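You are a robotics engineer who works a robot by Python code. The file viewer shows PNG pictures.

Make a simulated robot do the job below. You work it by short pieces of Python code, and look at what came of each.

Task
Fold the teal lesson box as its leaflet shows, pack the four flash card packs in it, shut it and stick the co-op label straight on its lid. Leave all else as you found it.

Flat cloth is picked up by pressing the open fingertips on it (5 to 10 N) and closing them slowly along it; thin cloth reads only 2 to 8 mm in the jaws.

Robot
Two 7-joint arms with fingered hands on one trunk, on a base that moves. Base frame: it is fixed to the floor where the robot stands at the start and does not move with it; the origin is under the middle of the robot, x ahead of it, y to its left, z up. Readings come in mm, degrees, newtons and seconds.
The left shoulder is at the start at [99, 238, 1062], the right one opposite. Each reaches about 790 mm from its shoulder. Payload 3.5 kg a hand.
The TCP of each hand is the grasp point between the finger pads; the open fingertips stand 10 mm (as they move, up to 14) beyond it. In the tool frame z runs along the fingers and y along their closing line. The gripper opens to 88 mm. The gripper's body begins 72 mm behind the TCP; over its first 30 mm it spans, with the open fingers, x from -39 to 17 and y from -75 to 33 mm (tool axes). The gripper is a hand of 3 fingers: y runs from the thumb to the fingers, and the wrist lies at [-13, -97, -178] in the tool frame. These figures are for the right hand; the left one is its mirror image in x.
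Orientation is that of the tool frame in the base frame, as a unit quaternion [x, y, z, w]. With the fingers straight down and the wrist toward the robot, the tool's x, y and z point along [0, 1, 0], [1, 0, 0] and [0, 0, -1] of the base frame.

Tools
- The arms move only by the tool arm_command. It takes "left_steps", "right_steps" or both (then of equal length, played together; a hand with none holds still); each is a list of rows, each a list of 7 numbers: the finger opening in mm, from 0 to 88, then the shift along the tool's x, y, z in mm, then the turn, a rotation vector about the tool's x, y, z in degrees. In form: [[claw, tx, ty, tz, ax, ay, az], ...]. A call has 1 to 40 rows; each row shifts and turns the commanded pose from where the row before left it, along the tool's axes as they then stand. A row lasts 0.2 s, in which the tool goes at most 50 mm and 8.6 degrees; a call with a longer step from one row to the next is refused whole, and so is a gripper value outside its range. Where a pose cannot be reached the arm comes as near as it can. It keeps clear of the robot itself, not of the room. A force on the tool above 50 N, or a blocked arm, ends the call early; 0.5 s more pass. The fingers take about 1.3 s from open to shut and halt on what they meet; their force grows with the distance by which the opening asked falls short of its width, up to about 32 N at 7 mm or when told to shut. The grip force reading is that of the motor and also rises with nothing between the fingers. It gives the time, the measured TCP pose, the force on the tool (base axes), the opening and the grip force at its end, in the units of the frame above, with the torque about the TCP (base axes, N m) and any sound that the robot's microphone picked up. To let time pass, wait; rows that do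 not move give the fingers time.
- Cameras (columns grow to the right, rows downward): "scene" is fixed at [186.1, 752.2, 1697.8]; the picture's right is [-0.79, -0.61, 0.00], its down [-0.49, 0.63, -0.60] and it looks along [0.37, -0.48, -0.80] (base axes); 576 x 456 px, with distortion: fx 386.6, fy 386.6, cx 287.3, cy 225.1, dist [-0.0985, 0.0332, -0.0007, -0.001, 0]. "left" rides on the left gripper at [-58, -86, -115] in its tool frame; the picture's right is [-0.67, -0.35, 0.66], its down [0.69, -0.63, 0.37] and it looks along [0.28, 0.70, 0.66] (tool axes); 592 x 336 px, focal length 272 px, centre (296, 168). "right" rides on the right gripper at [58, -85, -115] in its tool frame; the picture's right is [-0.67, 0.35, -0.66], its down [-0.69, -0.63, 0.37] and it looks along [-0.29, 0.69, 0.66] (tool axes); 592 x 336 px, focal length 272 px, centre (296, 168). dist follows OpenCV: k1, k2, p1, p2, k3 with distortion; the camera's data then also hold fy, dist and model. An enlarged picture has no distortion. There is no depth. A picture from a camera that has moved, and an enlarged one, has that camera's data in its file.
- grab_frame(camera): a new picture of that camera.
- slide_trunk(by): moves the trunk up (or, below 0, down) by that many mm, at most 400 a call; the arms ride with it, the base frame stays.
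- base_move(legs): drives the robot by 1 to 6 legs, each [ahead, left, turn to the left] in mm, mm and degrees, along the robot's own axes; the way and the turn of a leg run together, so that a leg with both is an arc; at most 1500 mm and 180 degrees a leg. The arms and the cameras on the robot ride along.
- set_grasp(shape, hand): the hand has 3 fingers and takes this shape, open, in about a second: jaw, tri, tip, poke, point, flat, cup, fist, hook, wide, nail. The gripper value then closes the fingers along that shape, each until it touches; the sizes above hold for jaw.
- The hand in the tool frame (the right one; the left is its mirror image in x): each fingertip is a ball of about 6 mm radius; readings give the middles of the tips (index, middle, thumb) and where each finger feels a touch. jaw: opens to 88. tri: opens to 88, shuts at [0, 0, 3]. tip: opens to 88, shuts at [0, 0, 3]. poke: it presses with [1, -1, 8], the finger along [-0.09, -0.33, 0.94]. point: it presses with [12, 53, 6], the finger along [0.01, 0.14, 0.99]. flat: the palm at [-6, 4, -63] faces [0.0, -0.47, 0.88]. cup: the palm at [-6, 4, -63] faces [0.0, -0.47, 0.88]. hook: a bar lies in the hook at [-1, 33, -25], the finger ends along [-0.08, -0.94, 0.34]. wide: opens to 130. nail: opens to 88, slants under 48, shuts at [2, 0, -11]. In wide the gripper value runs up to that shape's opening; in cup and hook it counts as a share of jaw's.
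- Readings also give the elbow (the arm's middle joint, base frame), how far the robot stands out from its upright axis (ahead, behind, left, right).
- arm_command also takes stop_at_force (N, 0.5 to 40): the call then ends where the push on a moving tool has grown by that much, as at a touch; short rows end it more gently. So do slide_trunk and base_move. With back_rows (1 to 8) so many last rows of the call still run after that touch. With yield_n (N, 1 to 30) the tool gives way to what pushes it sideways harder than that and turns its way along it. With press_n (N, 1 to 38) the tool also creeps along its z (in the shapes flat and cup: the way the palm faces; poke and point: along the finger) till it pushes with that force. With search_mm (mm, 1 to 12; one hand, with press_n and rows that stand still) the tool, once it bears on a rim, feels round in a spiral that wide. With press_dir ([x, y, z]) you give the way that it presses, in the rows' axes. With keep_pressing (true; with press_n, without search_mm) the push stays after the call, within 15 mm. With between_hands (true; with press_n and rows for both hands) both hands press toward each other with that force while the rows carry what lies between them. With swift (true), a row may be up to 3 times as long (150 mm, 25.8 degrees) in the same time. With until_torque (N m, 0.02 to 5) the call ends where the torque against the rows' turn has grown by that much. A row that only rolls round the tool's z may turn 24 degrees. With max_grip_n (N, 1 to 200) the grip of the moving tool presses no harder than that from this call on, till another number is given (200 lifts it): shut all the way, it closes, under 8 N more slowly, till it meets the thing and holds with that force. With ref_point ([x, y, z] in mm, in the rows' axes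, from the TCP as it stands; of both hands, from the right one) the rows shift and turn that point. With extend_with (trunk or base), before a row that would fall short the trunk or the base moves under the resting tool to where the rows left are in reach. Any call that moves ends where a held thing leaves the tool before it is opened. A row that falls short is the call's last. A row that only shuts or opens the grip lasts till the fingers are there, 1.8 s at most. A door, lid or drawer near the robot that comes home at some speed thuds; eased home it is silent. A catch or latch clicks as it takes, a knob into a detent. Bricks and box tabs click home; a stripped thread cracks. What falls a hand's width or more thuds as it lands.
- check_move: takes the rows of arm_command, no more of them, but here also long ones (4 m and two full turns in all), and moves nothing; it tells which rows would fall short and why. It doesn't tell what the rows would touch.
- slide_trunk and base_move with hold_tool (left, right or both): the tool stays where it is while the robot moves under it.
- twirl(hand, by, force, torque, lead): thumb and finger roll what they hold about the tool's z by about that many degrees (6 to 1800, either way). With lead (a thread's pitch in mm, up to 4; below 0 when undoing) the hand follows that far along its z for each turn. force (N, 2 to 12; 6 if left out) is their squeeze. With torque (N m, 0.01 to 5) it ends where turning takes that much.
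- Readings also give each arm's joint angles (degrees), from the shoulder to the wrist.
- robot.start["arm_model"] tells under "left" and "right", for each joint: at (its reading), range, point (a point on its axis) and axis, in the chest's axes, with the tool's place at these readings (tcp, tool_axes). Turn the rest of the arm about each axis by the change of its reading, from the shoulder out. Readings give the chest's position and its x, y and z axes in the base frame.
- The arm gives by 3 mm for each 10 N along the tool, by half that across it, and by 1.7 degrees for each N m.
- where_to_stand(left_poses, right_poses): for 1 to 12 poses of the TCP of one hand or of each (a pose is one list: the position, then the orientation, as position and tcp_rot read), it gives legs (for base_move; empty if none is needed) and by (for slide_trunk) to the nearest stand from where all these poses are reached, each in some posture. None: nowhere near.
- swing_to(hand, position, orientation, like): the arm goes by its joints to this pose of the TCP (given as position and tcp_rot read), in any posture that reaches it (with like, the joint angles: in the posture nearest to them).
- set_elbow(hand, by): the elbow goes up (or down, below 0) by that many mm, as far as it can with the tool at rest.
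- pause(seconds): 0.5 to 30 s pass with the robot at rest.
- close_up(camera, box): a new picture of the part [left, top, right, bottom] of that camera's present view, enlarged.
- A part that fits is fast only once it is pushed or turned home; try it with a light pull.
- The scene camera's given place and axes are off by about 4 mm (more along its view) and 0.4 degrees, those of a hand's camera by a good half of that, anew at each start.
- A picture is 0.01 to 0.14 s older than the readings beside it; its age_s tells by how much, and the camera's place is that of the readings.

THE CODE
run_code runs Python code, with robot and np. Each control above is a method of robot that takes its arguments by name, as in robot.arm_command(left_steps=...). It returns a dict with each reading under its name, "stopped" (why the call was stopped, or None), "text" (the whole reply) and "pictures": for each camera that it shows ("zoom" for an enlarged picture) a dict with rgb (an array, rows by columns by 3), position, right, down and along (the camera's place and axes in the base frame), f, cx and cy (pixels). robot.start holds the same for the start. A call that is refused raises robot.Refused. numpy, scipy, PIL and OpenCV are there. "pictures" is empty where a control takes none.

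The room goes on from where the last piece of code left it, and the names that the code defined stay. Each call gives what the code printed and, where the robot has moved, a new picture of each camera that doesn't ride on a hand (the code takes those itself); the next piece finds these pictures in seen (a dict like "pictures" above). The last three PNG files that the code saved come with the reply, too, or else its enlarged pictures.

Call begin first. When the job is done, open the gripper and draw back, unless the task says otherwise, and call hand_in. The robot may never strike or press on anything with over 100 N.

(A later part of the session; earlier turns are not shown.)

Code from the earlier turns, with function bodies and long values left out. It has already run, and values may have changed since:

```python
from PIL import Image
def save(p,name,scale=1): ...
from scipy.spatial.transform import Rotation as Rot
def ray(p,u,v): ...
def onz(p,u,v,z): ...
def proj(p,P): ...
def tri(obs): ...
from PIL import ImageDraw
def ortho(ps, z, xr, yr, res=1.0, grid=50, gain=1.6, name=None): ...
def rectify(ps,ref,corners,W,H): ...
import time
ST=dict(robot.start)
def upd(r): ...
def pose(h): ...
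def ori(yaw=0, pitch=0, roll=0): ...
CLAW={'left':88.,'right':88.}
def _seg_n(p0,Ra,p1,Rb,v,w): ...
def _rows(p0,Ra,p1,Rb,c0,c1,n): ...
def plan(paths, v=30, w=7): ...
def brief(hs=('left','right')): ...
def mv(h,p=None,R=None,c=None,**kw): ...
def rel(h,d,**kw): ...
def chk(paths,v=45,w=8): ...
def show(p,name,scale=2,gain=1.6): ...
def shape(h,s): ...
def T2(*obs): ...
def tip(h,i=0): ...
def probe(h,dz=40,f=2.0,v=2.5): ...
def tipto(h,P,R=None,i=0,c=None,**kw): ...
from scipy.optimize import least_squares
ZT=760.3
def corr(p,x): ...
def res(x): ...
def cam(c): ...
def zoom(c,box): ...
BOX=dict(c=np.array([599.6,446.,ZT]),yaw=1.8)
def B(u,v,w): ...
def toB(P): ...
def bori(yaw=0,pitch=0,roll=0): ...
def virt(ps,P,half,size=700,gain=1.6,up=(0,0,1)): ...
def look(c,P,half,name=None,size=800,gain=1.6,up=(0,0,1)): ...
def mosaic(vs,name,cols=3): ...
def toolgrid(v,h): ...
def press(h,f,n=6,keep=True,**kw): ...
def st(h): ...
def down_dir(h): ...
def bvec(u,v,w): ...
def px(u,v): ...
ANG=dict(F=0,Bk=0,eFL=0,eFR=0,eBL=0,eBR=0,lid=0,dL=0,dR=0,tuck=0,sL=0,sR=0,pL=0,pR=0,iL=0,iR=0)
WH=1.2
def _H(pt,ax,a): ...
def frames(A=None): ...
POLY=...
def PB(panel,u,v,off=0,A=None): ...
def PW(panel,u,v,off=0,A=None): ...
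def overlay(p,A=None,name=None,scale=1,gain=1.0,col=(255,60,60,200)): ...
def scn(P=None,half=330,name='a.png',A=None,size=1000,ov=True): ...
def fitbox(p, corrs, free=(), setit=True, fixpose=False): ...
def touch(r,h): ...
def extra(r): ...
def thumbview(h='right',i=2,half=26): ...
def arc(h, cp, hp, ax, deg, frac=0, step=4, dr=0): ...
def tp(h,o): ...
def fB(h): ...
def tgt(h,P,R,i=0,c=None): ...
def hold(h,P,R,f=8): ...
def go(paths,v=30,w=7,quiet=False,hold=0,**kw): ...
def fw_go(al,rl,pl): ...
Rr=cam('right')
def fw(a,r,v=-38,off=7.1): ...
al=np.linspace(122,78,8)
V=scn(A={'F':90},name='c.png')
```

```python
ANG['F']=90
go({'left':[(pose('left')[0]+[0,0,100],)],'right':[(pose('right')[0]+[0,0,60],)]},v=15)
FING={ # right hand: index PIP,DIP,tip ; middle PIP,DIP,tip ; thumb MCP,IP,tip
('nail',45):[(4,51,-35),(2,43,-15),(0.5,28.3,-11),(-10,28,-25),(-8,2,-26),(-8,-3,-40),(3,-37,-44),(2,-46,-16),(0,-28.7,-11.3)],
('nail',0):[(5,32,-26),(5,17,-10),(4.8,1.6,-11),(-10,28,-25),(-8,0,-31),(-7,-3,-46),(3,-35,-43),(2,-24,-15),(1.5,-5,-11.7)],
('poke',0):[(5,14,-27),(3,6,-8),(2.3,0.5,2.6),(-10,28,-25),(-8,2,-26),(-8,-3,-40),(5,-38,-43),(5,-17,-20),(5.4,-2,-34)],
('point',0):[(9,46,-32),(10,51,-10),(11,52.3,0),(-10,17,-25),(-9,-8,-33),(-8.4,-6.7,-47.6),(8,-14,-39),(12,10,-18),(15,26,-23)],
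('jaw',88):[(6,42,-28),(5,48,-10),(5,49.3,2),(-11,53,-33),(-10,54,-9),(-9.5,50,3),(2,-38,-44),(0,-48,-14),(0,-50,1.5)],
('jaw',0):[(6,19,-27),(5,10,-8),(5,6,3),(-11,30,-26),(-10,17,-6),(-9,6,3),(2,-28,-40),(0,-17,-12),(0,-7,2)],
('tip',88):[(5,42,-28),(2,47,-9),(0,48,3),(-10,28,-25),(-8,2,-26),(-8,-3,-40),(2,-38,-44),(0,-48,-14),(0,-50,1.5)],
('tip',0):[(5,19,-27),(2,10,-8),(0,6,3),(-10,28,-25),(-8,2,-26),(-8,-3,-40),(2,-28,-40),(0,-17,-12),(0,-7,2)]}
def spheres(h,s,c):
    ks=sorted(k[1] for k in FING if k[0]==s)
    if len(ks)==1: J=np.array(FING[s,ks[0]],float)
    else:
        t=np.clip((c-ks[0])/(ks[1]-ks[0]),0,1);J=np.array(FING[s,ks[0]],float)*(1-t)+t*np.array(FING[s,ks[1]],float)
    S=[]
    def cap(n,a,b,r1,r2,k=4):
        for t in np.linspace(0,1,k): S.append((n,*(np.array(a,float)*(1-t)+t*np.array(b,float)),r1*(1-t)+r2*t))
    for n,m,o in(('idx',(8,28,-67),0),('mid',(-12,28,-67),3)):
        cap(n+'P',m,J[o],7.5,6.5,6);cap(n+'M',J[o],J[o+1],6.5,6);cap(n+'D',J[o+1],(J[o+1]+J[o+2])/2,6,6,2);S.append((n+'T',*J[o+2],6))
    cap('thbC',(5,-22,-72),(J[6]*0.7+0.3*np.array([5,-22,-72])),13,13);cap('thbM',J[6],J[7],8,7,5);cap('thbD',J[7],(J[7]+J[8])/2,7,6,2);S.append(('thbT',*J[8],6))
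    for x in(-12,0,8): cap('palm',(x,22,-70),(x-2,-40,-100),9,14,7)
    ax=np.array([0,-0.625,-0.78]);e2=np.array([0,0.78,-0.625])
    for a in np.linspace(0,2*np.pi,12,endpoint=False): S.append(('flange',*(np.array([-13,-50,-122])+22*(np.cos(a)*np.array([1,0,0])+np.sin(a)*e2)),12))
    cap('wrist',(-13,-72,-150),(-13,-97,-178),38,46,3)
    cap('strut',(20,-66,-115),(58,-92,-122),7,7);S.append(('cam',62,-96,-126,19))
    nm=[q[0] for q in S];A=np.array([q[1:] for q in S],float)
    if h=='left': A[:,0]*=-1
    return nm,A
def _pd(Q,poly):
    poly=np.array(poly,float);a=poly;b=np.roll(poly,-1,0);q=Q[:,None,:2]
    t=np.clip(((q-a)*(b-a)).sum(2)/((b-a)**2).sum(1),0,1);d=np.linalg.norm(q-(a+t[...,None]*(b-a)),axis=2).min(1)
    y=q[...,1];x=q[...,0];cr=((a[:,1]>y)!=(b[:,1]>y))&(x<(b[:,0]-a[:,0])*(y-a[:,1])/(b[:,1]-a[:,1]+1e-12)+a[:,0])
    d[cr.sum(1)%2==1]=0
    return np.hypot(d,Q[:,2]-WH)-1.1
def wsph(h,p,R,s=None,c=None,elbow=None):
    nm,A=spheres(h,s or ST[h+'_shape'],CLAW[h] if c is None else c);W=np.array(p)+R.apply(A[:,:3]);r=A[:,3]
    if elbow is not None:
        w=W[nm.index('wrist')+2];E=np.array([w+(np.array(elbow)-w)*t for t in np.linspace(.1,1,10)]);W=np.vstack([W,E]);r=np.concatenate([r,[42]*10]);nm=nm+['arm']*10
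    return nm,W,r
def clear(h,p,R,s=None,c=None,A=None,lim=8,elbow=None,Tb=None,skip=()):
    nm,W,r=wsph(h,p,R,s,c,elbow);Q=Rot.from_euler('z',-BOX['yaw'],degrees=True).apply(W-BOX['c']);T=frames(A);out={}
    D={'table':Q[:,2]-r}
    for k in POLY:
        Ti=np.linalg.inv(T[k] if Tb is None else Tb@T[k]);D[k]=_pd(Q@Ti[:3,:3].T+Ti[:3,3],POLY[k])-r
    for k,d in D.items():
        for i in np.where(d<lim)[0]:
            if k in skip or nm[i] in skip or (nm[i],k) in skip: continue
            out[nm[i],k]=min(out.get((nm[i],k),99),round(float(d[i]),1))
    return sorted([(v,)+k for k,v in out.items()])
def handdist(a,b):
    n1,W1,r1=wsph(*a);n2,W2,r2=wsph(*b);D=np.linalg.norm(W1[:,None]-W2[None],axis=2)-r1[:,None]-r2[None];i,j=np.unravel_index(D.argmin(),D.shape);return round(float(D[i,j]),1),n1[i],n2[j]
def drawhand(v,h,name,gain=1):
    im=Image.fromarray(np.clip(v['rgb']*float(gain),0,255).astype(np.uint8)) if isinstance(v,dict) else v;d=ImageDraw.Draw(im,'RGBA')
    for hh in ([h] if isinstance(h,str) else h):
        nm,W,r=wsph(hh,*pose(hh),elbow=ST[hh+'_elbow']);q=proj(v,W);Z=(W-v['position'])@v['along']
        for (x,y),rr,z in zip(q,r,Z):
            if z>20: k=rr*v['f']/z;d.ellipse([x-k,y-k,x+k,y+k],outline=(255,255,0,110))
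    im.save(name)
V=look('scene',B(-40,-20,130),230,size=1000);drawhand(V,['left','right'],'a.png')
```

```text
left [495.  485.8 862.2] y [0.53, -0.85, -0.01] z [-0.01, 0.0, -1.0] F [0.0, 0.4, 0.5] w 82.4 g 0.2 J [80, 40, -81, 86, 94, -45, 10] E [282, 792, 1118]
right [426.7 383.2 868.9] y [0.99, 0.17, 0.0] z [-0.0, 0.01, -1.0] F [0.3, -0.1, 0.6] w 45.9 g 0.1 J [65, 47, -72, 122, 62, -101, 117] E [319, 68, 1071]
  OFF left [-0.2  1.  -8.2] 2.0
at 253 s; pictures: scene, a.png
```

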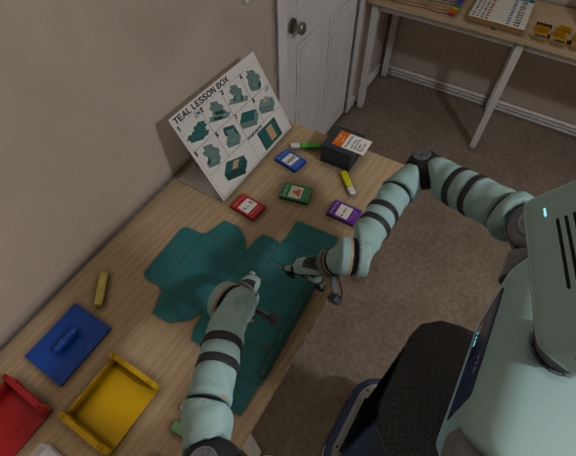

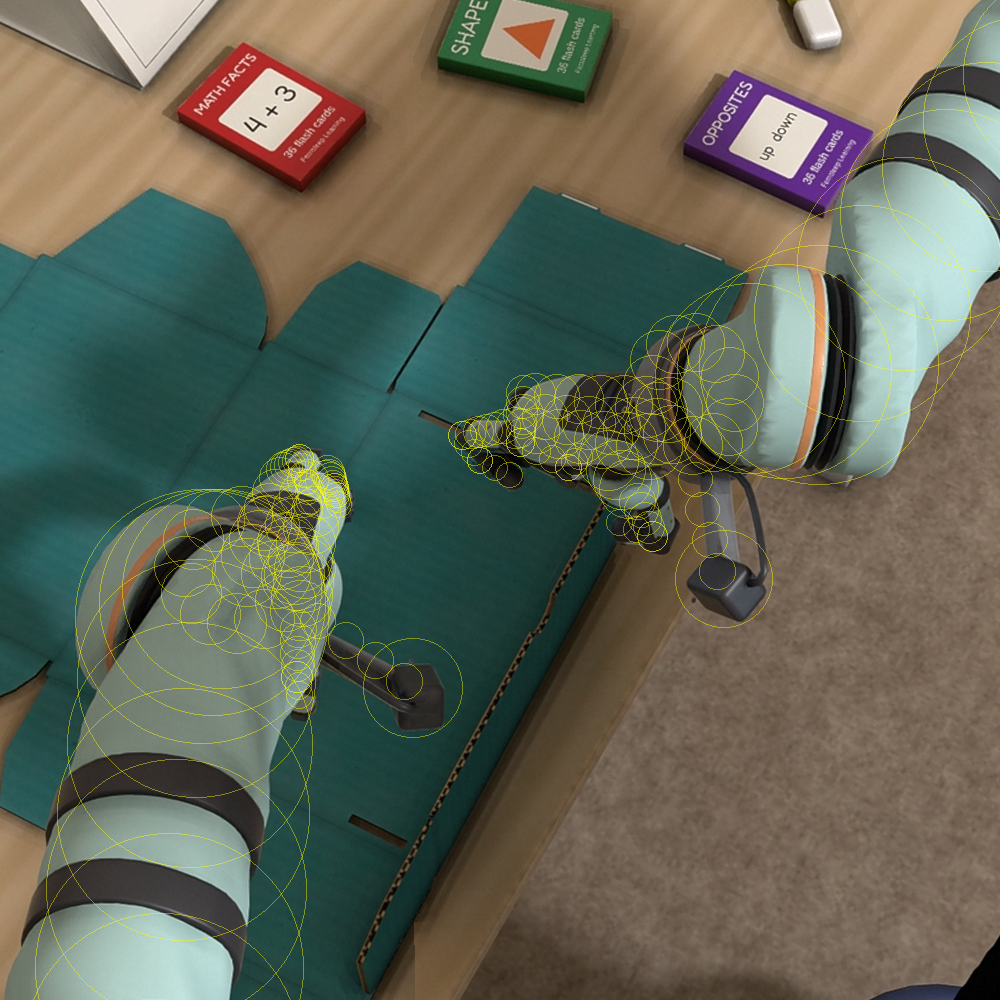

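```python
AM=robot.start['arm_model']
def _rm(ax,a):
    x,y,z=ax;c,s=np.cos(a),np.sin(a);C=1-c
    return np.array([[c+x*x*C,x*y*C-z*s,x*z*C+y*s],[y*x*C+z*s,c+y*y*C,y*z*C-x*s],[z*x*C-y*s,z*y*C+x*s,c+z*z*C]])
_AM={h:dict(at=np.array(AM[h]['at']),pt=np.array(AM[h]['point']),ax=np.array([np.array(a)/np.linalg.norm(a) for a in AM[h]['axis']]),rg=np.array(AM[h]['range']),tcp=np.array(AM[h]['tcp']),R=Rot.from_matrix(np.array(AM[h]['tool_axes']).T).as_matrix()) for h in AM}
def chest_now(): return np.array(ST['chest position'],float),Rot.from_matrix(np.array(ST['chest axes']).T).as_matrix()
def chest_at(x,y,hd,z):
    dx=np.interp(z,[1067,1101,1164,1175],[46,31,9.5,5.6]);pt=np.interp(z,[1067,1175],[14.2,6.55]);Rz=Rot.from_euler('z',hd,degrees=True)
    return np.array([x,y,z])+Rz.apply([dx,0,0]),(Rz*Rot.from_euler('y',pt,degrees=True)).as_matrix()
def fk(h,q,ch):
    m=_AM[h];R=ch[1].copy();t=ch[0].copy();E=None
    for i in range(7):
        if i==3: E=R@m['pt'][3]+t
        Ri=_rm(m['ax'][i],np.radians(q[i]-m['at'][i]));t=t+R@(m['pt'][i]-Ri@m['pt'][i]);R=R@Ri
    return R@m['tcp']+t,R@m['R'],E
def ik(h,p,R,q0=None,ch=None,mg=4):
    ch=ch or chest_now();m=_AM[h];q0=np.array(ST[h+'_joint angles'] if q0 is None else q0,float);Rm=R.as_matrix();lo,hi=m['rg'][:,0]+mg,m['rg'][:,1]-mg
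    def res(q):
        a,b,E=fk(h,q,ch);d=b@Rm.T
        return np.concatenate([a-p,100*np.array([d[2,1]-d[1,2],d[0,2]-d[2,0],d[1,0]-d[0,1]]),[100*(3-np.trace(d))],0.02*(q-q0)])
    s=least_squares(res,np.clip(q0,lo+.1,hi-.1),bounds=(lo,hi),max_nfev=60);e=res(s.x)
    return s.x,float(np.linalg.norm(e[:6])),fk(h,s.x,ch)[2]
for h in('left','right'): print(fk(h,ST[h+'_joint angles'],chest_now())[::2],ST[h+'_position'],ST[h+'_elbow'])
def fromB(z,y):
    z=np.array(z,float);z/=np.linalg.norm(z);y=np.array(y,float);y-=(y@z)*z;y/=np.linalg.norm(y)
    return Rot.from_euler('z',BOX['yaw'],degrees=True)*Rot.from_matrix(np.stack([np.cross(y,z),y,z],1))
def sidegrab(ah,t,q,s=-1):
    a,t,q=np.radians([ah,t,q]);r=np.array([np.cos(a),0,np.sin(a)]);n=np.array([-np.sin(a),0,np.cos(a)]);z0=np.cos(t)*np.array([0,-s,0])-np.sin(t)*r
    return fromB(np.cos(q)*z0-np.sin(q)*n,-n)
print('right')
for a,ah,t,q in [(30,30,10,15),(30,30,20,10),(60,55,20,5),(90,80,23,0),(110,90,25,0),(126,100,28,0),(126,100,28,-10),(126,110,35,-10)]:
    A={'Bk':a,'lid':-3 if a<80 else 2};R=sidegrab(ah,t,q);p=PW('Bk',141,-100,0,A)-R.apply([0,0,3])
    print(a,ah,t,q,clear('right',p,R,'jaw',2,A,lim=5))
    print('    ',[ (np.round(k[0]).astype(int).tolist(),round(k[1],1),np.round(k[2]).astype(int).tolist()) for k in [ik('right',p,R,[60,40,-50,70,60,-60,60],chest_at(*c)) for c in [(40,420,8,1100),(70,280,20,1100)]]])
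print('left')
A={'Bk':127,'lid':4}
for u,v,yaw,roll in [(-15,-25,-60,-25),(-15,-25,-50,-25),(-10,-25,-60,-35),(-10,-25,-70,-35),(-20,-25,-45,-15),(-15,-25,-60,25)]:
    R=bori(yaw,0,roll);p=B(u,v,8.3)-R.apply([0,0,2]);print(u,v,yaw,roll,np.round(toB(p+R.apply([13,-97,-178]))),clear('left',p,R,'jaw',88,A,lim=10,skip=('base','table')))
```

```text
(array([492.4, 486. , 863.5]), array([ 280.8,  791.7, 1117.2])) [495.0, 485.8, 862.2] [281.9, 791.5, 1118.1]
(array([425.4, 382.8, 871.4]), array([ 318.5,   67. , 1070.5])) [426.7, 383.2, 868.9] [318.7, 68.3, 1071.2]
right
30 30 10 15 [(-4.0, 'palm', 'eBR'), (-0.4, 'idxT', 'Bk'), (-0.3, 'midT', 'Bk'), (0.1, 'idxD', 'Bk'), (0.5, 'idxM', 'Bk'), (0.6, 'idxD', 'eBR'), (0.6, 'idxM', 'eBR'), (0.9, 'thbT', 'Bk'), (1.1, 'idxD', 'lid'), (1.1, 'idxT', 'lid'), (1.5, 'midP', 'eBR'), (2.3, 'idxD', 'dR'), (2.6, 'idxM', 'dR'), (3.6, 'idxT', 'dR'), (3.7, 'idxM', 'lid'), (3.7, 'midD', 'Bk'), (4.5, 'idxP', 'eBR'), (4.5, 'midD', 'eBR'), (4.9, 'midT', 'eBR')]
     [([49, 51, -41, 84, 106, -61, 107], 0.0, [366, 31, 954]), ([41, 49, -36, 100, 81, -60, 135], 0.0, [443, -43, 924])]
30 30 20 10 [(-0.2, 'idxT', 'Bk'), (-0.2, 'midT', 'Bk'), (0.7, 'idxD', 'Bk'), (0.9, 'thbT', 'Bk'), (1.2, 'idxD', 'lid'), (1.3, 'idxT', 'lid'), (1.7, 'idxM', 'Bk'), (2.2, 'idxD', 'eBR'), (2.2, 'idxM', 'eBR'), (2.3, 'idxD', 'dR'), (2.3, 'idxM', 'dR'), (3.0, 'idxM', 'lid'), (4.3, 'midD', 'Bk'), (4.3, 'midT', 'eBR'), (4.5, 'idxT', 'dR'), (5.0, 'midD', 'eBR')]
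     [([53, 47, -40, 74, 117, -73, 95], 0.0, [383, 54, 956]), ([49, 52, -44, 92, 99, -59, 117], 0.0, [468, -37, 955])]
60 55 20 5 [(-0.9, 'midT', 'Bk'), (0.3, 'idxT', 'Bk'), (0.9, 'thbT', 'Bk'), (1.9, 'idxD', 'Bk'), (2.2, 'idxT', 'lid'), (2.6, 'idxD', 'lid'), (3.5, 'idxM', 'Bk'), (3.9, 'idxD', 'dR'), (4.1, 'idxD', 'eBR'), (4.1, 'idxM', 'eBR'), (4.2, 'midD', 'Bk'), (4.3, 'idxM', 'dR'), (4.4, 'midT', 'eBR'), (4.5, 'idxM', 'lid')]
     [([40, 51, -31, 92, 105, -55, 78], 0.0, [333, 14, 932]), ([32, 49, -29, 107, 75, -51, 109], 0.0, [413, -63, 907])]
90 80 23 0 [(-1.6, 'midT', 'Bk'), (0.6, 'idxT', 'Bk'), (0.7, 'thbT', 'Bk'), (2.9, 'idxD', 'Bk'), (3.0, 'idxT', 'lid'), (3.9, 'midD', 'Bk'), (4.0, 'idxD', 'lid'), (4.1, 'midT', 'eBR'), (4.2, 'thbT', 'lid')]
     [([26, 47, -20, 102, 100, -45, 53], 0.0, [278, 5, 894]), ([19, 41, -20, 116, 61, -44, 86], 0.0, [350, -66, 861])]
110 90 25 0 [(-3.3, 'midT', 'Bk'), (-0.6, 'thbC', 'dR'), (0.2, 'thbT', 'Bk'), (1.0, 'idxT', 'Bk'), (2.3, 'midD', 'Bk'), (2.9, 'thbT', 'lid'), (3.1, 'midT', 'eBR'), (3.6, 'idxD', 'Bk'), (3.6, 'midD', 'eBR'), (3.8, 'thbD', 'Bk'), (4.2, 'thbD', 'lid'), (4.3, 'idxT', 'lid'), (4.8, 'thbD', 'dR')]
     [([18, 46, -17, 107, 96, -39, 42], 0.0, [243, 2, 879]), ([12, 35, -18, 120, 52, -40, 76], 0.0, [308, -63, 841])]
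126 100 28 0 [(-7.0, 'thbC', 'dR'), (-4.3, 'midT', 'Bk'), (-0.1, 'thbT', 'Bk'), (1.1, 'idxT', 'Bk'), (1.3, 'midD', 'Bk'), (2.1, 'thbT', 'lid'), (2.4, 'midT', 'eBR'), (2.6, 'midD', 'eBR'), (2.8, 'thbD', 'Bk'), (3.0, 'palm', 'dR'), (3.0, 'thbD', 'lid'), (3.3, 'thbD', 'dR'), (4.0, 'idxD', 'Bk'), (4.6, 'thbD', 'eBR'), (4.6, 'thbM', 'dR'), (4.7, 'thbT', 'dR')]
     [([12, 42, -14, 110, 93, -35, 27], 0.0, [211, 8, 863]), ([6, 31, -18, 122, 44, -34, 65], 0.0, [272, -59, 829])]
126 100 28 -10 [(-8.6, 'thbC', 'dR'), (-4.6, 'midT', 'Bk'), (-1.8, 'thbM', 'dR'), (-0.7, 'thbT', 'Bk'), (0.8, 'idxT', 'Bk'), (0.9, 'thbD', 'Bk'), (1.4, 'midD', 'Bk'), (1.4, 'thbD', 'dR'), (1.4, 'thbT', 'lid'), (1.7, 'thbD', 'lid'), (2.1, 'thbD', 'eBR'), (2.7, 'thbM', 'Bk'), (3.3, 'midT', 'eBR'), (3.3, 'thbM', 'eBR'), (3.7, 'thbT', 'dR'), (3.8, 'midD', 'eBR'), (4.4, 'idxD', 'Bk')]
     [([17, 41, -12, 105, 105, -51, 27], 0.0, [235, 18, 863]), ([15, 45, -25, 119, 58, -31, 65], 0.0, [336, -92, 872])]
126 110 35 -10 [(-12.5, 'thbC', 'dR'), (-2.7, 'midT', 'Bk'), (-2.1, 'palm', 'dR'), (-0.1, 'thbT', 'Bk'), (0.5, 'idxT', 'Bk'), (1.7, 'thbM', 'dR'), (2.1, 'thbD', 'Bk'), (2.4, 'thbT', 'lid'), (2.7, 'thbD', 'lid'), (2.8, 'thbD', 'dR'), (3.0, 'midT', 'eBR'), (3.4, 'thbD', 'eBR'), (3.6, 'midD', 'Bk'), (4.0, 'idxD', 'Bk'), (4.1, 'thbM', 'Bk'), (4.3, 'idxT', 'lid'), (4.7, 'thbM', 'eBR'), (4.8, 'thbT', 'dR')]
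     [([16, 45, -16, 110, 94, -39, 22], 0.0, [230, 0, 876]), ([11, 39, -22, 123, 46, -36, 64], 0.0, [312, -79, 852])]
left
-15 -25 -60 -25 [ 13. 103. 166.] [(-11.3, 'palm', 'lid'), (-8.5, 'idxP', 'lid'), (-7.8, 'cam', 'lid'), (-7.3, 'flange', 'lid'), (-7.1, 'midP', 'Bk'), (-5.5, 'strut', 'lid'), (-3.0, 'palm', 'Bk'), (-2.3, 'midP', 'lid'), (-0.7, 'thbC', 'lid'), (1.6, 'cam', 'tuck'), (2.2, 'wrist', 'lid'), (3.7, 'idxP', 'Bk'), (4.8, 'midM', 'Bk'), (8.3, 'wrist', 'dL')]
-15 -25 -50 -25 [-10. 106. 166.] [(-13.7, 'palm', 'lid'), (-12.8, 'flange', 'lid'), (-11.3, 'wrist', 'lid'), (-8.0, 'wrist', 'dL'), (-7.6, 'midP', 'Bk'), (-7.1, 'idxP', 'lid'), (-3.5, 'palm', 'Bk'), (-2.1, 'midP', 'lid'), (-1.3, 'strut', 'lid'), (0.7, 'midM', 'Bk'), (1.3, 'idxP', 'Bk'), (2.4, 'cam', 'lid'), (3.7, 'thbC', 'lid'), (4.1, 'cam', 'tuck')]
-10 -25 -60 -35 [ 40. 116. 148.] [(-13.7, 'cam', 'lid'), (-8.3, 'thbC', 'lid'), (-8.0, 'midP', 'Bk'), (-6.3, 'idxP', 'Bk'), (-6.0, 'idxP', 'lid'), (-3.2, 'strut', 'lid'), (-2.3, 'palm', 'lid'), (-0.2, 'palm', 'Bk'), (-0.0, 'flange', 'lid'), (0.6, 'midM', 'Bk'), (4.3, 'thbC', 'Bk')]
-10 -25 -70 -35 [ 64. 105. 148.] [(-13.0, 'thbC', 'lid'), (-8.3, 'idxP', 'lid'), (-7.9, 'idxP', 'Bk'), (-6.5, 'midP', 'Bk'), (-2.3, 'palm', 'lid'), (-1.0, 'cam', 'lid'), (-0.8, 'thbC', 'Bk'), (-0.6, 'palm', 'Bk'), (5.6, 'midM', 'Bk'), (9.1, 'strut', 'lid'), (9.9, 'midP', 'lid')]
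-20 -25 -45 -15 [-47.  85. 179.] [(-27.5, 'wrist', 'lid'), (-25.6, 'wrist', 'tuck'), (-19.0, 'wrist', 'dL'), (-11.5, 'flange', 'lid'), (-9.8, 'palm', 'lid'), (-8.0, 'midP', 'lid'), (-3.5, 'midP', 'Bk'), (-2.2, 'idxP', 'lid'), (3.7, 'midM', 'Bk'), (6.5, 'palm', 'Bk')]
-15 -25 -60 25 [-119.   27.  177.] [(-11.1, 'wrist', 'tuck'), (-3.4, 'wrist', 'lid'), (1.0, 'flange', 'lid'), (2.1, 'palm', 'F'), (3.1, 'thbC', 'F')]
at 253 s; pictures: none, as the robot has not moved
```

```python
from scipy.optimize import minimize
def mincl(*a,**k):
    c=clear(*a,**{'lim':30,**k}); return c[0][0] if c else 30
def softcl(*a,**k):
    c=clear(*a,**{'lim':25,**k}); return -3*np.log(sum(np.exp(-x[0]/3) for x in c)+np.exp(-25/3))
import itertools
A={'Bk':128,'lid':4};out=[]
t0=time.time()
for u,v,yaw,roll in itertools.product([-20,-10,0,10],[-30],[-45,-55,-65,-75,-85],[25,32,40,48]):
    R=bori(yaw,0,roll);p=B(u,v,8.3)-R.apply([0,0,2]);c=clear('left',p,R,'jaw',88,A,lim=25,skip=('base','idxT','midT','thbT',('idxD','table'),('midD','table'),('thbD','table'),('idxM','table'),('midM','table'),('thbM','table')))
    out.append((c[0][0] if c else 25,u,v,yaw,roll,c[:3]))
for o in sorted(out,key=lambda o:-o[0])[:8]: print(o)
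print(time.time()-t0)
SK=('idxT','midT','thbT','idxD','midD','thbD')
for a in (22,30,45,60,90,110,128):
    A={'Bk':a,'lid':-3 if a<80 else 2};out=[]
    for da,t,q in itertools.product([-20,-10,0,8],[15,22,29],[-8,0,8,16]):
        R=sidegrab(a+da,t,q);p=PW('Bk',140,-101,0,A)-R.apply([0,0,3]);c=clear('right',p,R,'jaw',4,A,lim=20,skip=SK);out.append((c[0][0] if c else 20,da,t,q,c[:2]))
    print(a,sorted(out,key=lambda o:-o[0])[:3])
```

```text
(-2.8, 0, -30, -45, 32, [(-2.8, 'wrist', 'tuck'), (-0.5, 'palm', 'F'), (0.2, 'midM', 'Bk')])
(-4.2, -10, -30, -45, 32, [(-4.2, 'palm', 'F'), (3.8, 'thbC', 'F'), (4.6, 'wrist', 'tuck')])
(-4.6, -20, -30, -45, 25, [(-4.6, 'wrist', 'tuck'), (-1.5, 'thbC', 'F'), (0.8, 'palm', 'F')])
(-4.6, -10, -30, -55, 32, [(-4.6, 'palm', 'F'), (1.9, 'thbC', 'F'), (2.0, 'wrist', 'tuck')])
(-4.9, -10, -30, -65, 32, [(-4.9, 'palm', 'F'), (-3.4, 'wrist', 'tuck'), (1.4, 'thbC', 'F')])
(-5.4, 0, -30, -55, 32, [(-5.4, 'wrist', 'tuck'), (-1.2, 'wrist', 'lid'), (-0.8, 'palm', 'F')])
(-7.1, 10, -30, -45, 40, [(-7.1, 'palm', 'F'), (-3.9, 'midM', 'Bk'), (-3.9, 'midP', 'Bk')])
(-7.1, 10, -30, -75, 40, [(-7.1, 'palm', 'F'), (-2.1, 'wrist', 'tuck'), (0.4, 'wrist', 'lid')])
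0.7515687942504883
22 [(0.5, 0, 22, 16, [(0.5, 'midM', 'table'), (0.5, 'midP', 'table')]), (0.3, 0, 29, 16, [(0.3, 'palm', 'dR'), (1.1, 'idxM', 'Bk')]), (-0.1, 8, 15, 16, [(-0.1, 'idxM', 'Bk'), (-0.1, 'idxM', 'eBR')])]
30 [(4.0, -20, 22, 16, [(4.0, 'idxM', 'Bk'), (4.1, 'idxM', 'eBR')]), (3.3, -10, 22, 8, [(3.3, 'midM', 'table'), (3.3, 'midP', 'table')]), (3.3, 8, 22, 0, [(3.3, 'idxM', 'Bk'), (3.6, 'idxM', 'dR')])]
45 [(6.3, -10, 22, -8, [(6.3, 'thbC', 'dR'), (6.6, 'thbM', 'eBR')]), (6.1, 0, 15, -8, [(6.1, 'idxM', 'Bk'), (6.1, 'palm', 'eBR')]), (6.1, 0, 22, -8, [(6.1, 'idxM', 'Bk'), (6.6, 'idxM', 'lid')])]
60 [(6.3, -10, 22, -8, [(6.3, 'thbC', 'dR'), (6.6, 'thbM', 'eBR')]), (6.1, 0, 15, -8, [(6.1, 'idxM', 'Bk'), (6.1, 'palm', 'eBR')]), (6.1, 0, 22, -8, [(6.1, 'idxM', 'Bk'), (6.6, 'idxM', 'lid')])]
90 [(6.1, 0, 15, -8, [(6.1, 'idxM', 'Bk'), (6.1, 'palm', 'eBR')]), (6.1, 0, 22, -8, [(6.1, 'idxM', 'Bk'), (6.6, 'idxM', 'lid')]), (6.0, -10, 22, 0, [(6.0, 'idxM', 'Bk'), (6.5, 'idxM', 'eBR')])]
110 [(6.1, 0, 15, -8, [(6.1, 'idxM', 'Bk'), (6.1, 'palm', 'eBR')]), (6.1, 0, 22, -8, [(6.1, 'idxM', 'Bk'), (6.6, 'idxM', 'lid')]), (6.0, -10, 22, 0, [(6.0, 'idxM', 'Bk'), (6.5, 'idxM', 'eBR')])]
128 [(6.1, 0, 22, -8, [(6.1, 'idxM', 'Bk'), (6.6, 'idxM', 'lid')]), (6.0, -10, 22, 0, [(6.0, 'idxM', 'Bk'), (6.5, 'idxM', 'eBR')]), (5.9, -10, 15, -8, [(5.9, 'palm', 'eBR'), (6.0, 'wrist', 'iR')])]
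at 253 s; pictures: none, as the robot has not moved
```

```python
def gofix(paths,**kw):
    r=go(paths,quiet=True,**kw)
    if r['stopped']: return r
    last={}
    for h in paths:
        p=next((w[0] for w in reversed(paths[h]) if w[0] is not None),None);R=next((w[1] for w in reversed(paths[h]) if len(w)>1 and w[1] is not None),None);last[h]=(p,R)
    bad={h:[last[h]] for h in paths if (last[h][0] is not None and np.linalg.norm(pose(h)[0]-last[h][0])>2.0) or (last[h][1] is not None and np.degrees((pose(h)[1].inv()*last[h][1]).magnitude())>1.2)}
    if bad: r=go(bad,quiet=True,v=10,w=4)
    brief(tuple(paths)); return r
shape('right','jaw')
gofix({'left':[(pose('left')[0]+[0,0,70],),(B(-110,40,190),bori(-10))],'right':[(pose('right')[0]+[0,0,70],),(B(-20,-230,180),bori(20))]})
r=upd(robot.slide_trunk(by=-50)); print(ST['chest position'])
r=upd(robot.base_move(legs=[[60,-5,2]],hold_tool='both')); extra(r); print(ST['robot x, y, heading'])
brief()
V=scn()
```

```text
right jaw [[3.7, 49.0, 1.8], [-9.9, 45.3, 3.9], [1.8, -50.4, 1.1]] 79.8
left [366.7 452.7 950.1] y [1.0, -0.0, 0.0] z [0.0, -0.0, -1.0] F [0.8, -0.6, -0.6] w 82.4 g 0.1 J [101, 35, -91, 125, 83, -100, 142] E [301, 737, 1219]
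right [500.1 203.5 940.1] y [0.87, 0.5, -0.0] z [-0.0, -0.0, -1.0] F [-0.7, -0.4, 0.5] w 87.9 g 0.1 J [56, 81, -54, 114, 84, -58, 46] E [224, -61, 1160]
[-2.7, 423.6, 1111.8]
[30.2, 424.9, 8.3]
left [366.6 453.3 901.8] y [1.0, 0.0, 0.0] z [0.0, -0.0, -1.0] F [-0.2, -0.1, 0.5] w 82.4 g 0.1 J [116, 29, -96, 136, 89, -103, 162] E [372, 702, 1211]
right [500.5 205.  889.9] y [0.86, 0.5, 0.01] z [0.01, 0.0, -1.0] F [-0.2, -0.3, -0.3] w 87.9 g 0.0 J [44, 97, -44, 134, 75, -52, 57] E [257, -78, 1145]
at 261 s; pictures: scene, a.png
```

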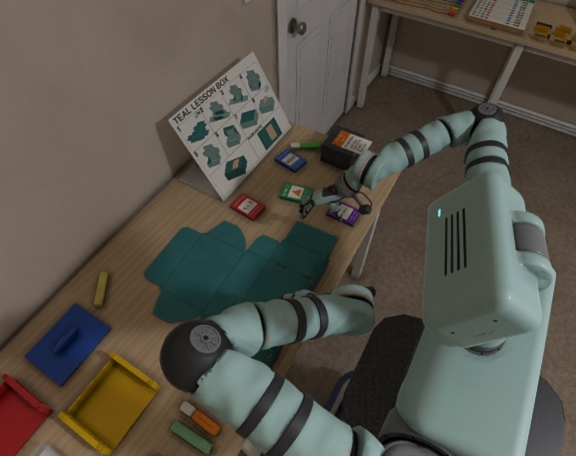

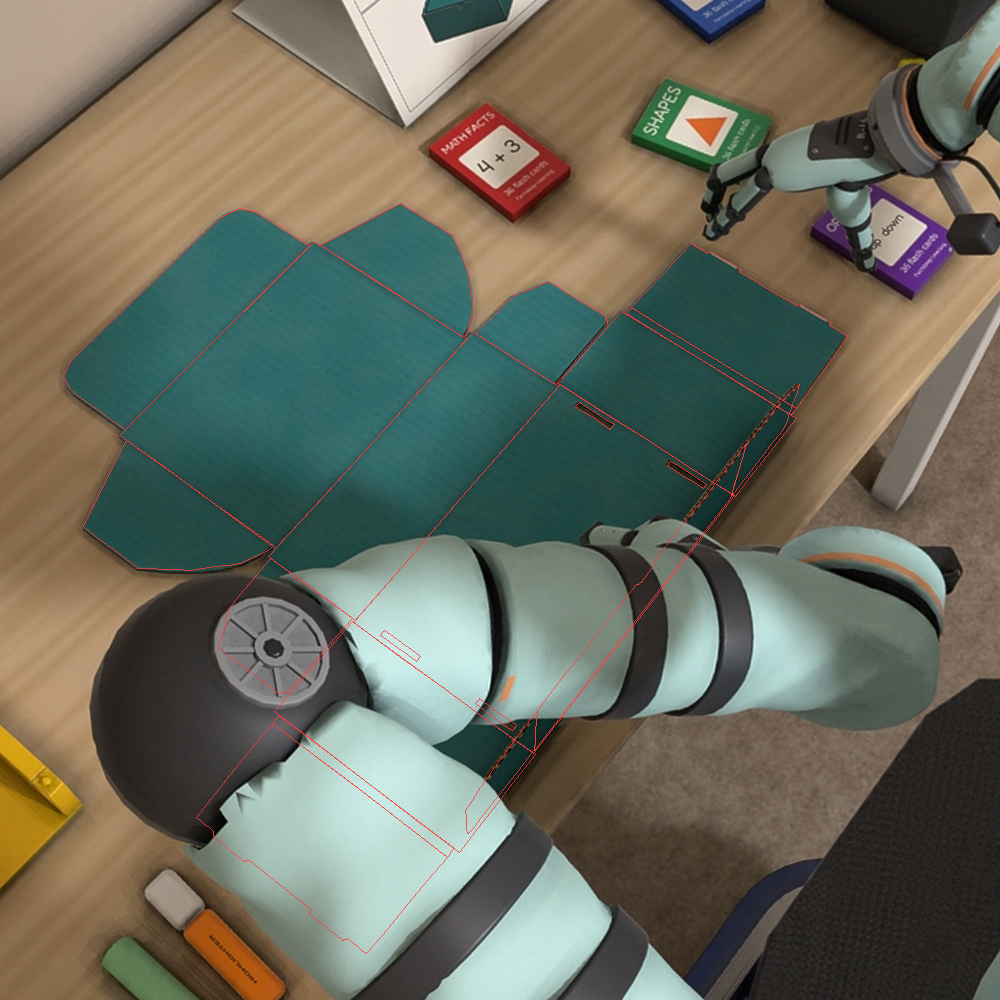

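```python
r=upd(robot.set_elbow(hand='left',by=-150)); extra(r); brief(('left',))
mv('left',c=40,quiet=True,hold=2)
P={'left':[(B(-74.2,22,110),bori(0)),(B(-74.2,22,52),bori(0)),(B(-40,22,110),bori(-3,-9)),(B(-10,22,185),bori(-5,-18))]}
print(chk(P))
q=None
for w in P['left']:
    q,e,E=ik('left',w[0],w[1],q);print(np.round(q),round(e,1),E)
```

```text
left [367.9 452.5 900.3] y [1.0, -0.0, 0.0] z [0.0, -0.0, -1.0] F [0.0, 0.1, 0.2] w 82.4 g 0.0 J [87, 26, -74, 136, 100, -143, 165] E [374, 735, 1060]
every row is in reach
left fingertips at the last pose, as now bent (base frame): [[493.0, 450.0, 934.0], [493.0, 464.0, 935.0], [443.0, 451.0, 951.0]]
[  83.   23.  -76.  123.   95. -141.  165.] 0.0 [ 369.6  718.7 1035.3]
[  76.   21.  -81.  119.   79. -134.  158.] 0.0 [354.1 721.9 994.6]
[  80.   25.  -68.  115.   92. -128.  141.] 0.0 [ 362.9  737.6 1026.5]
[  88.   27.  -59.  105.  111. -129.  131.] 0.0 [ 375.4  736.4 1078.5]
at 264 s; pictures: scene
```

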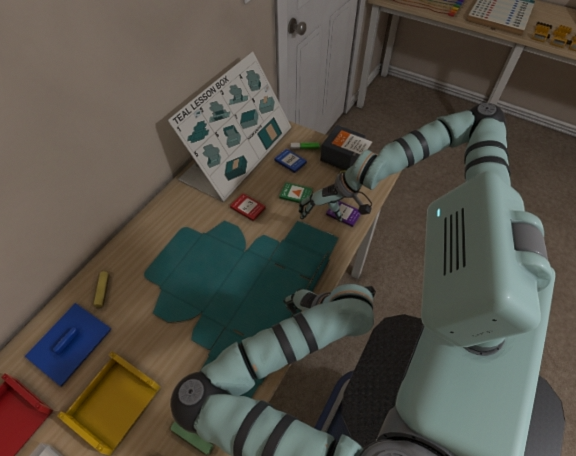

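```python
r=upd(robot.base_move(legs=[[0,-105,0]],hold_tool='left')); extra(r); print(ST['robot x, y, heading']); brief()
gofix({'left':[(B(-74.2,22,110),bori(0)),(B(-74.2,22,50),bori(0))]},v=20)
print(clear('left',*pose('left')))
r=mv('left',c=0,max_grip_n=18,hold=3); print(touch(r,'left'),ST['left_fingertips'])
overlay(cam('left'),None,'a.png',2,1.6)
```

```text
>> cut short: leg 1
[38.0, 374.5, 8.2]
left [368.5 455.7 900.2] y [1.0, -0.0, 0.0] z [0.0, -0.0, -1.0] F [0.7, 0.0, -1.0] w 40.2 g 0.1 J [82, 36, -73, 144, 98, -142, 162] E [360, 738, 1056]
right [507.9 158.  889.4] y [0.86, 0.5, 0.0] z [0.0, 0.0, -1.0] F [-0.5, -0.3, 0.0] w 87.9 g 0.1 J [44, 97, -44, 134, 75, -52, 57] E [262, -125, 1146]
left [404.9 442.1 811.3] y [0.99, 0.17, 0.0] z [0.0, -0.0, -1.0] F [1.1, 0.0, 1.2] w 39.6 g 0.0 J [72, 29, -80, 128, 77, -135, 157] E [344, 722, 987]
[]
left [405.1 442.2 811.5] y [0.99, 0.17, 0.0] z [0.0, -0.0, -1.0] F [0.4, 0.6, 0.7] w 0.2 g 17.8 J [72, 30, -80, 128, 77, -135, 157] E [344, 722, 987]
left_touch: [[-5.4, -1.0, 4.0], [8.3, -0.9, 3.1], [-0.1, -3.8, 1.8]] [[-5.9, 2.6, 3.9], [7.8, 2.8, 2.2], [-0.4, -7.4, 2.8]]
at 270 s; pictures: scene, a.png
```

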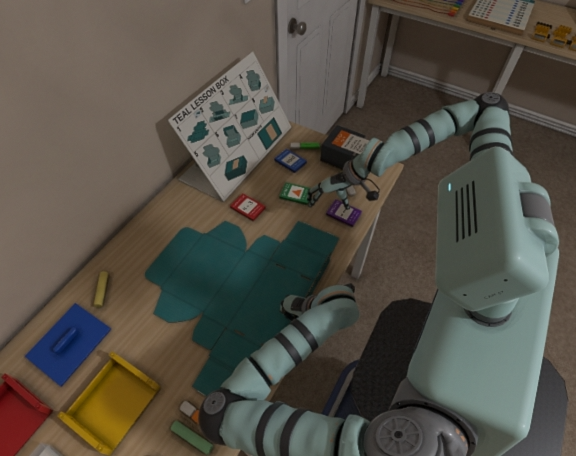

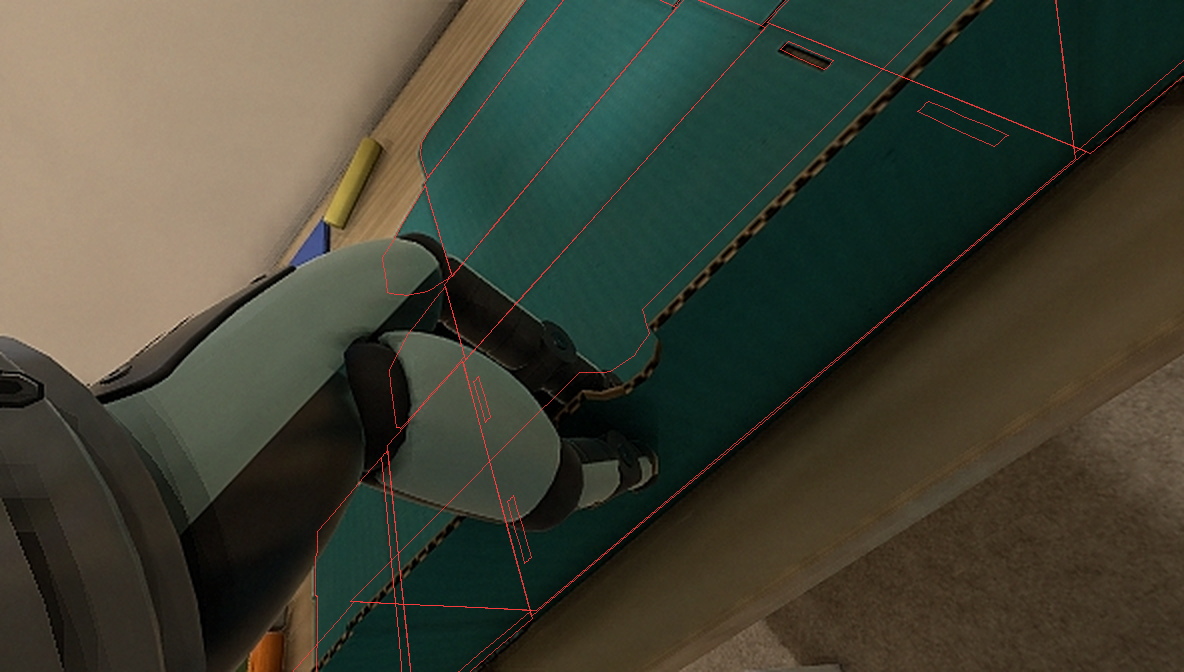

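```python
def carry(h,c,yaw,dz=0,**kw):
    p,R=pose(h);q=toB(p);dy=yaw-BOX['yaw'];BOX['c']=np.array([c[0],c[1],ZT]);BOX['yaw']=yaw
    return mv(h,B(*q)+[0,0,dz],Rot.from_euler('z',dy,degrees=True)*R,**kw)
carry('left',(520,448),2.0,dz=2,v=4,w=1)
V=scn()
```

```text
left [445.1 466.8 812.8] y [1.0, 0.04, 0.0] z [0.0, -0.0, -1.0] F [-0.3, 0.7, 0.0] w 0.2 g 18.0 J [70, 38, -76, 126, 65, -114, 131] E [329, 764, 1002]
at 273 s; pictures: scene, a.png
```

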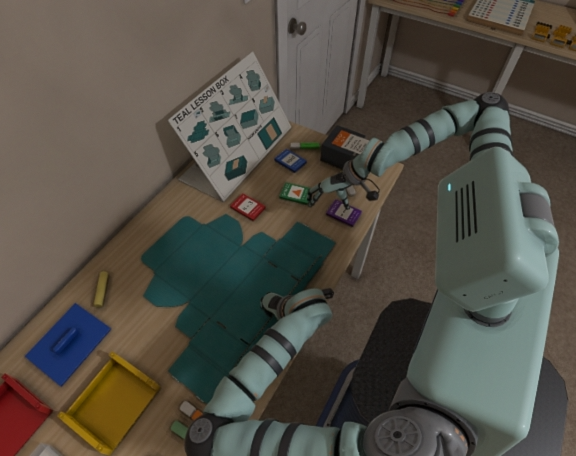

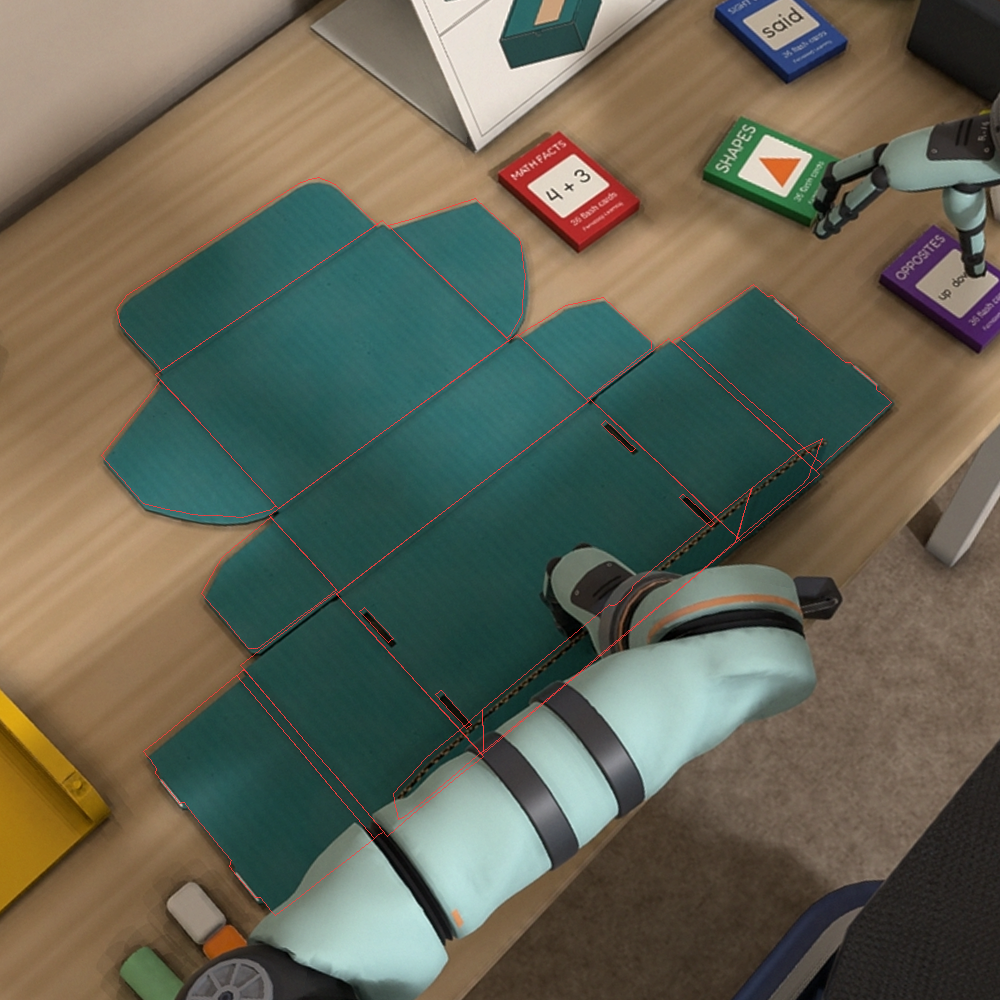

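```python
ANG.update(tilt=0,lift=0,du=0)
_frames0=frames
def frames(A=None):
    A2={**ANG,**(A or {})};T=_frames0(A2)
    if A2['tilt'] or A2['lift'] or A2['du']:
        M=_H((-74.2,0),(0,1,0),A2['tilt']);M[2,3]+=A2['lift'];M[0,3]+=A2['du'];T={k:M@t for k,t in T.items()}
    return T
BOX['c']=BOX['c']+[-1,0,0]
p0,Rg=pose('left');g=toB(p0)
def liftpose(s):
    th=22*s**0.85;du=24*s**2;lf=130*s
    return (PW('F',-74.2-(g[2]-WH),g[1],0,dict(tilt=th,lift=lf,du=du)),Rot.from_rotvec(bvec(0,1,0)*np.radians(th))*Rg)
go({'left':[liftpose(s) for s in np.linspace(0.1,1,10)]},v=8,hold=2)
ANG.update(tilt=22,lift=130,du=24,Bk=6,lid=6,tuck=3)
mv('right',c=24,quiet=True)
R=sidegrab(0,15,25); P={'right':[(B(130,-260,130),R)]}; print(chk(P)); gofix(P)
V=scn();overlay(cam('right'),None,'b.png',2,1.6)
```

```text
left [486.2 467.7 939.7] y [0.93, 0.03, -0.37] z [-0.37, -0.01, -0.93] F [0.2, -0.2, -1.0] w 0.2 g 18.4 J [90, 40, -63, 107, 113, -116, 116] E [365, 750, 1105]
every row is in reach
right fingertips at the last pose, as now bent (base frame): [[664.0, 190.0, 876.0], [651.0, 185.0, 874.0], [655.0, 200.0, 904.0]]
right [658.1 192.2 889.7] y [0.12, -0.4, -0.91] z [-0.26, 0.87, -0.42] F [0.4, -0.2, 0.1] w 23.7 g 0.1 J [74, 63, -63, 63, 145, -98, 123] E [403, -13, 1083]
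at 283 s; pictures: scene, a.png, b.png
```

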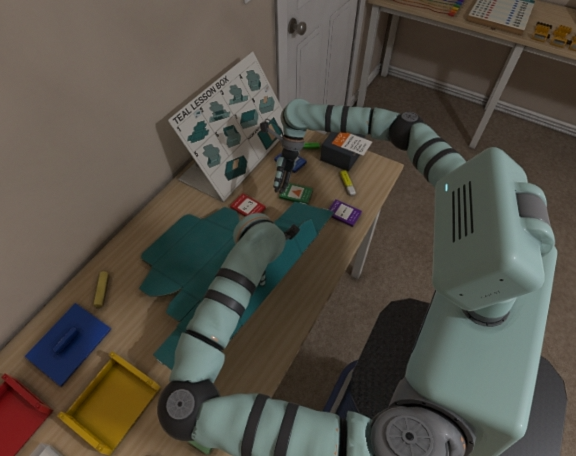

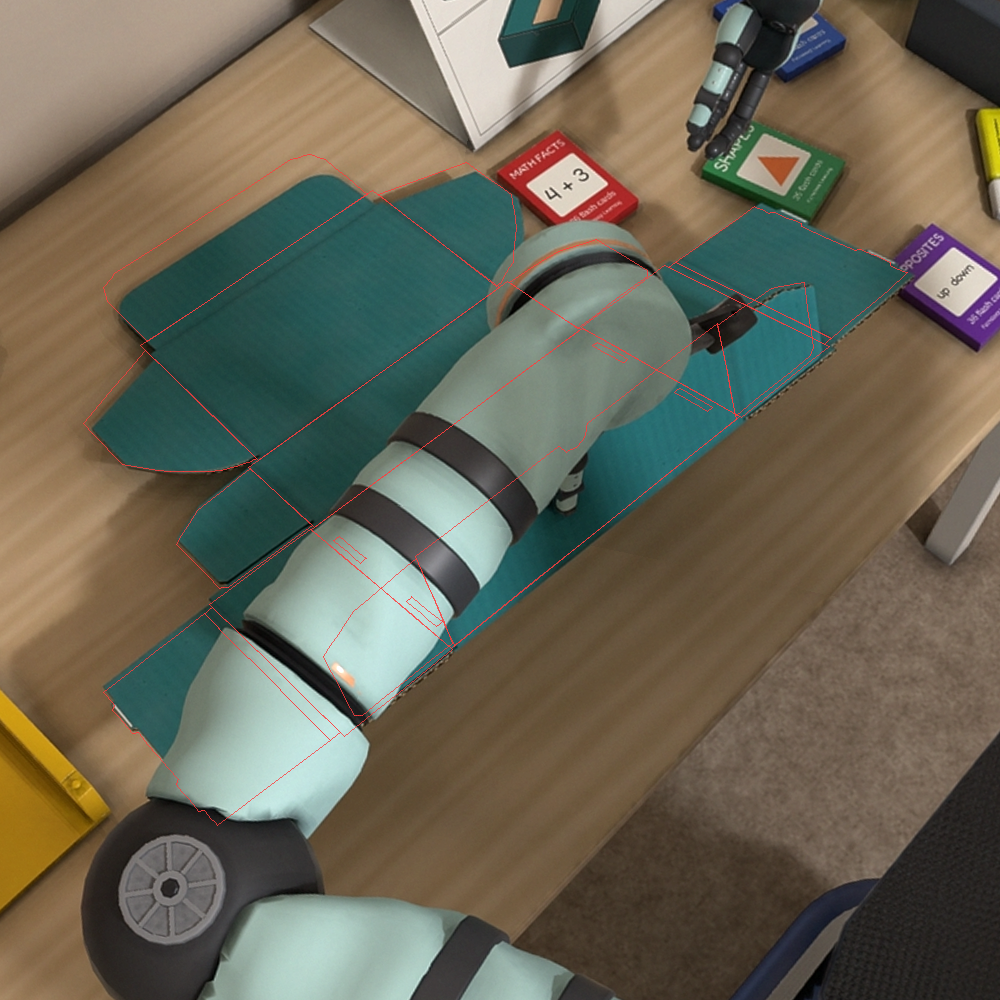

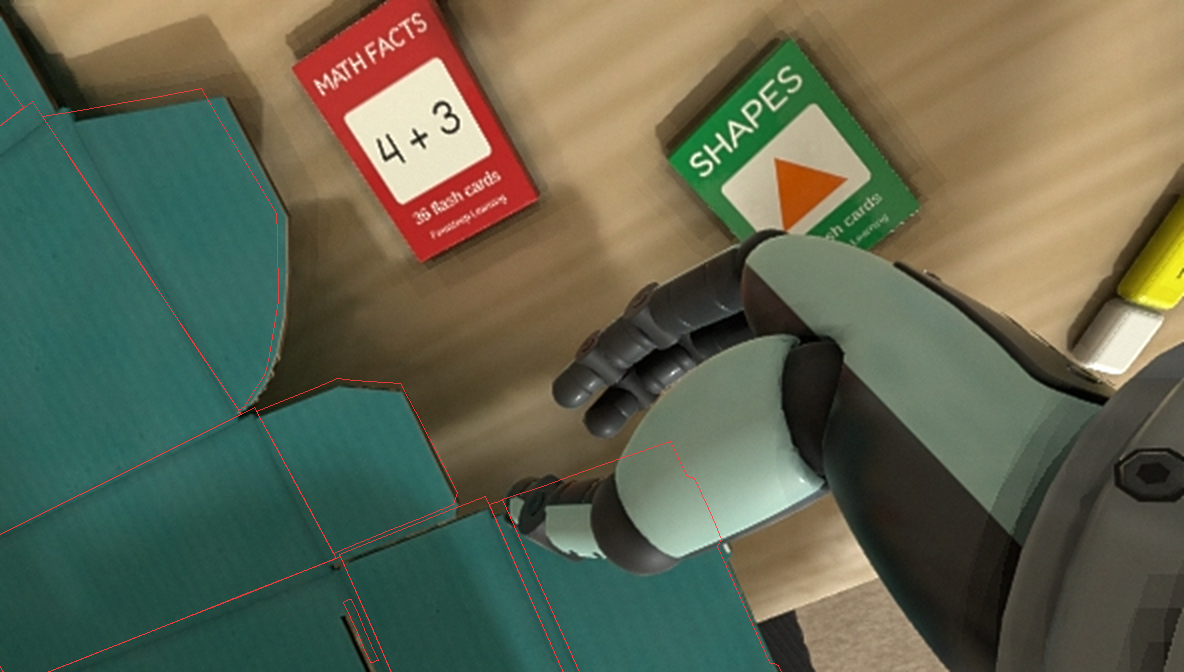

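```python
Rr=cam('right');c_keep=(BOX['c'].copy(),BOX['yaw'])
fitbox(V,[('dL',266,172.6,92,428),('dR',266,-172.6,471,172),('eBL',133.2,182.8,178,543),('iR',68.5,-275.3,756,207),('iL',68.5,275.3,105,689),('eFR',-133.2,-182.8,812,284),
 (Rr,'dR',266,-172.6,113,48.5),(Rr,'dR',215,-172.8,143.5,108),(Rr,'eBR',133.2,-182.8,200.5,195.5),(Rr,'eBR',146.3,-157.3,169.5,193),(Rr,'Bk',150.9,-113.3,127.5,206.5),(Rr,'sR',75.3,-193.8,243.5,255),(Rr,'lid',296.1,-105.3,34.5,54.5)],free=('tilt','lift','Bk','lid'))
G=PB('Bk',140,-101);print(G,PB('tuck',367,0),PB('F',-74.2-(g[2]-WH),g[1]),toB(pose('left')[0]))
a_eff=ANG['Bk']-ANG['tilt'];out=[]
for da,t,q in itertools.product([0,8,16],[15,22,29],[0,8,16,22]):
    R=sidegrab(a_eff+da,t,q);p=B(*G)-R.apply([0,0,3]);c=clear('right',p,R,'jaw',20,lim=20,skip=('idxT','midT','thbT'));out.append((c[0][0] if c else 20,da,t,q,c[:3]))
for o in sorted(out,key=lambda o:-o[0])[:6]: print(o)
```

```text
pose [516.1 447.3 760.3] 1.79 {'tilt': np.float64(20.7), 'lift': np.float64(130.9), 'Bk': np.float64(4.1), 'lid': np.float64(1.1)} res [-1.4  1.6  1.1 -0.3 -0.6 -1.1  2.  -1.9 -0.6  0.5 -1.   0.5 -0.4  0.4  0.7  0.8  0.7 -0.3  0.  -0.3 -0.1  0.5  0.1 -2.2 -0.3  0.5]
[ 151.7 -101.    60.8] [371.3   0.    3.8] [-32.1  21.4 180.1] [-29.4  20.8 179.4]
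(10.1, 0, 22, 0, [(10.1, 'idxD', 'Bk'), (10.6, 'idxD', 'lid'), (11.4, 'idxD', 'dR')])
(9.2, 0, 22, 8, [(9.2, 'idxD', 'Bk'), (9.4, 'palm', 'eBR'), (9.5, 'idxD', 'lid')])
(9.0, 8, 22, 0, [(9.0, 'idxD', 'Bk'), (9.1, 'idxD', 'lid'), (9.7, 'idxD', 'dR')])
(7.9, 8, 22, 8, [(7.9, 'idxD', 'Bk'), (8.0, 'idxD', 'lid'), (8.3, 'idxM', 'Bk')])
(7.7, 0, 22, 16, [(7.7, 'idxD', 'Bk'), (7.7, 'idxD', 'eBR'), (7.7, 'idxM', 'Bk')])
(7.6, 16, 22, 0, [(7.6, 'idxD', 'Bk'), (7.6, 'idxD', 'lid'), (7.8, 'idxD', 'dR')])
at 283 s; pictures: none, as the robot has not moved
```

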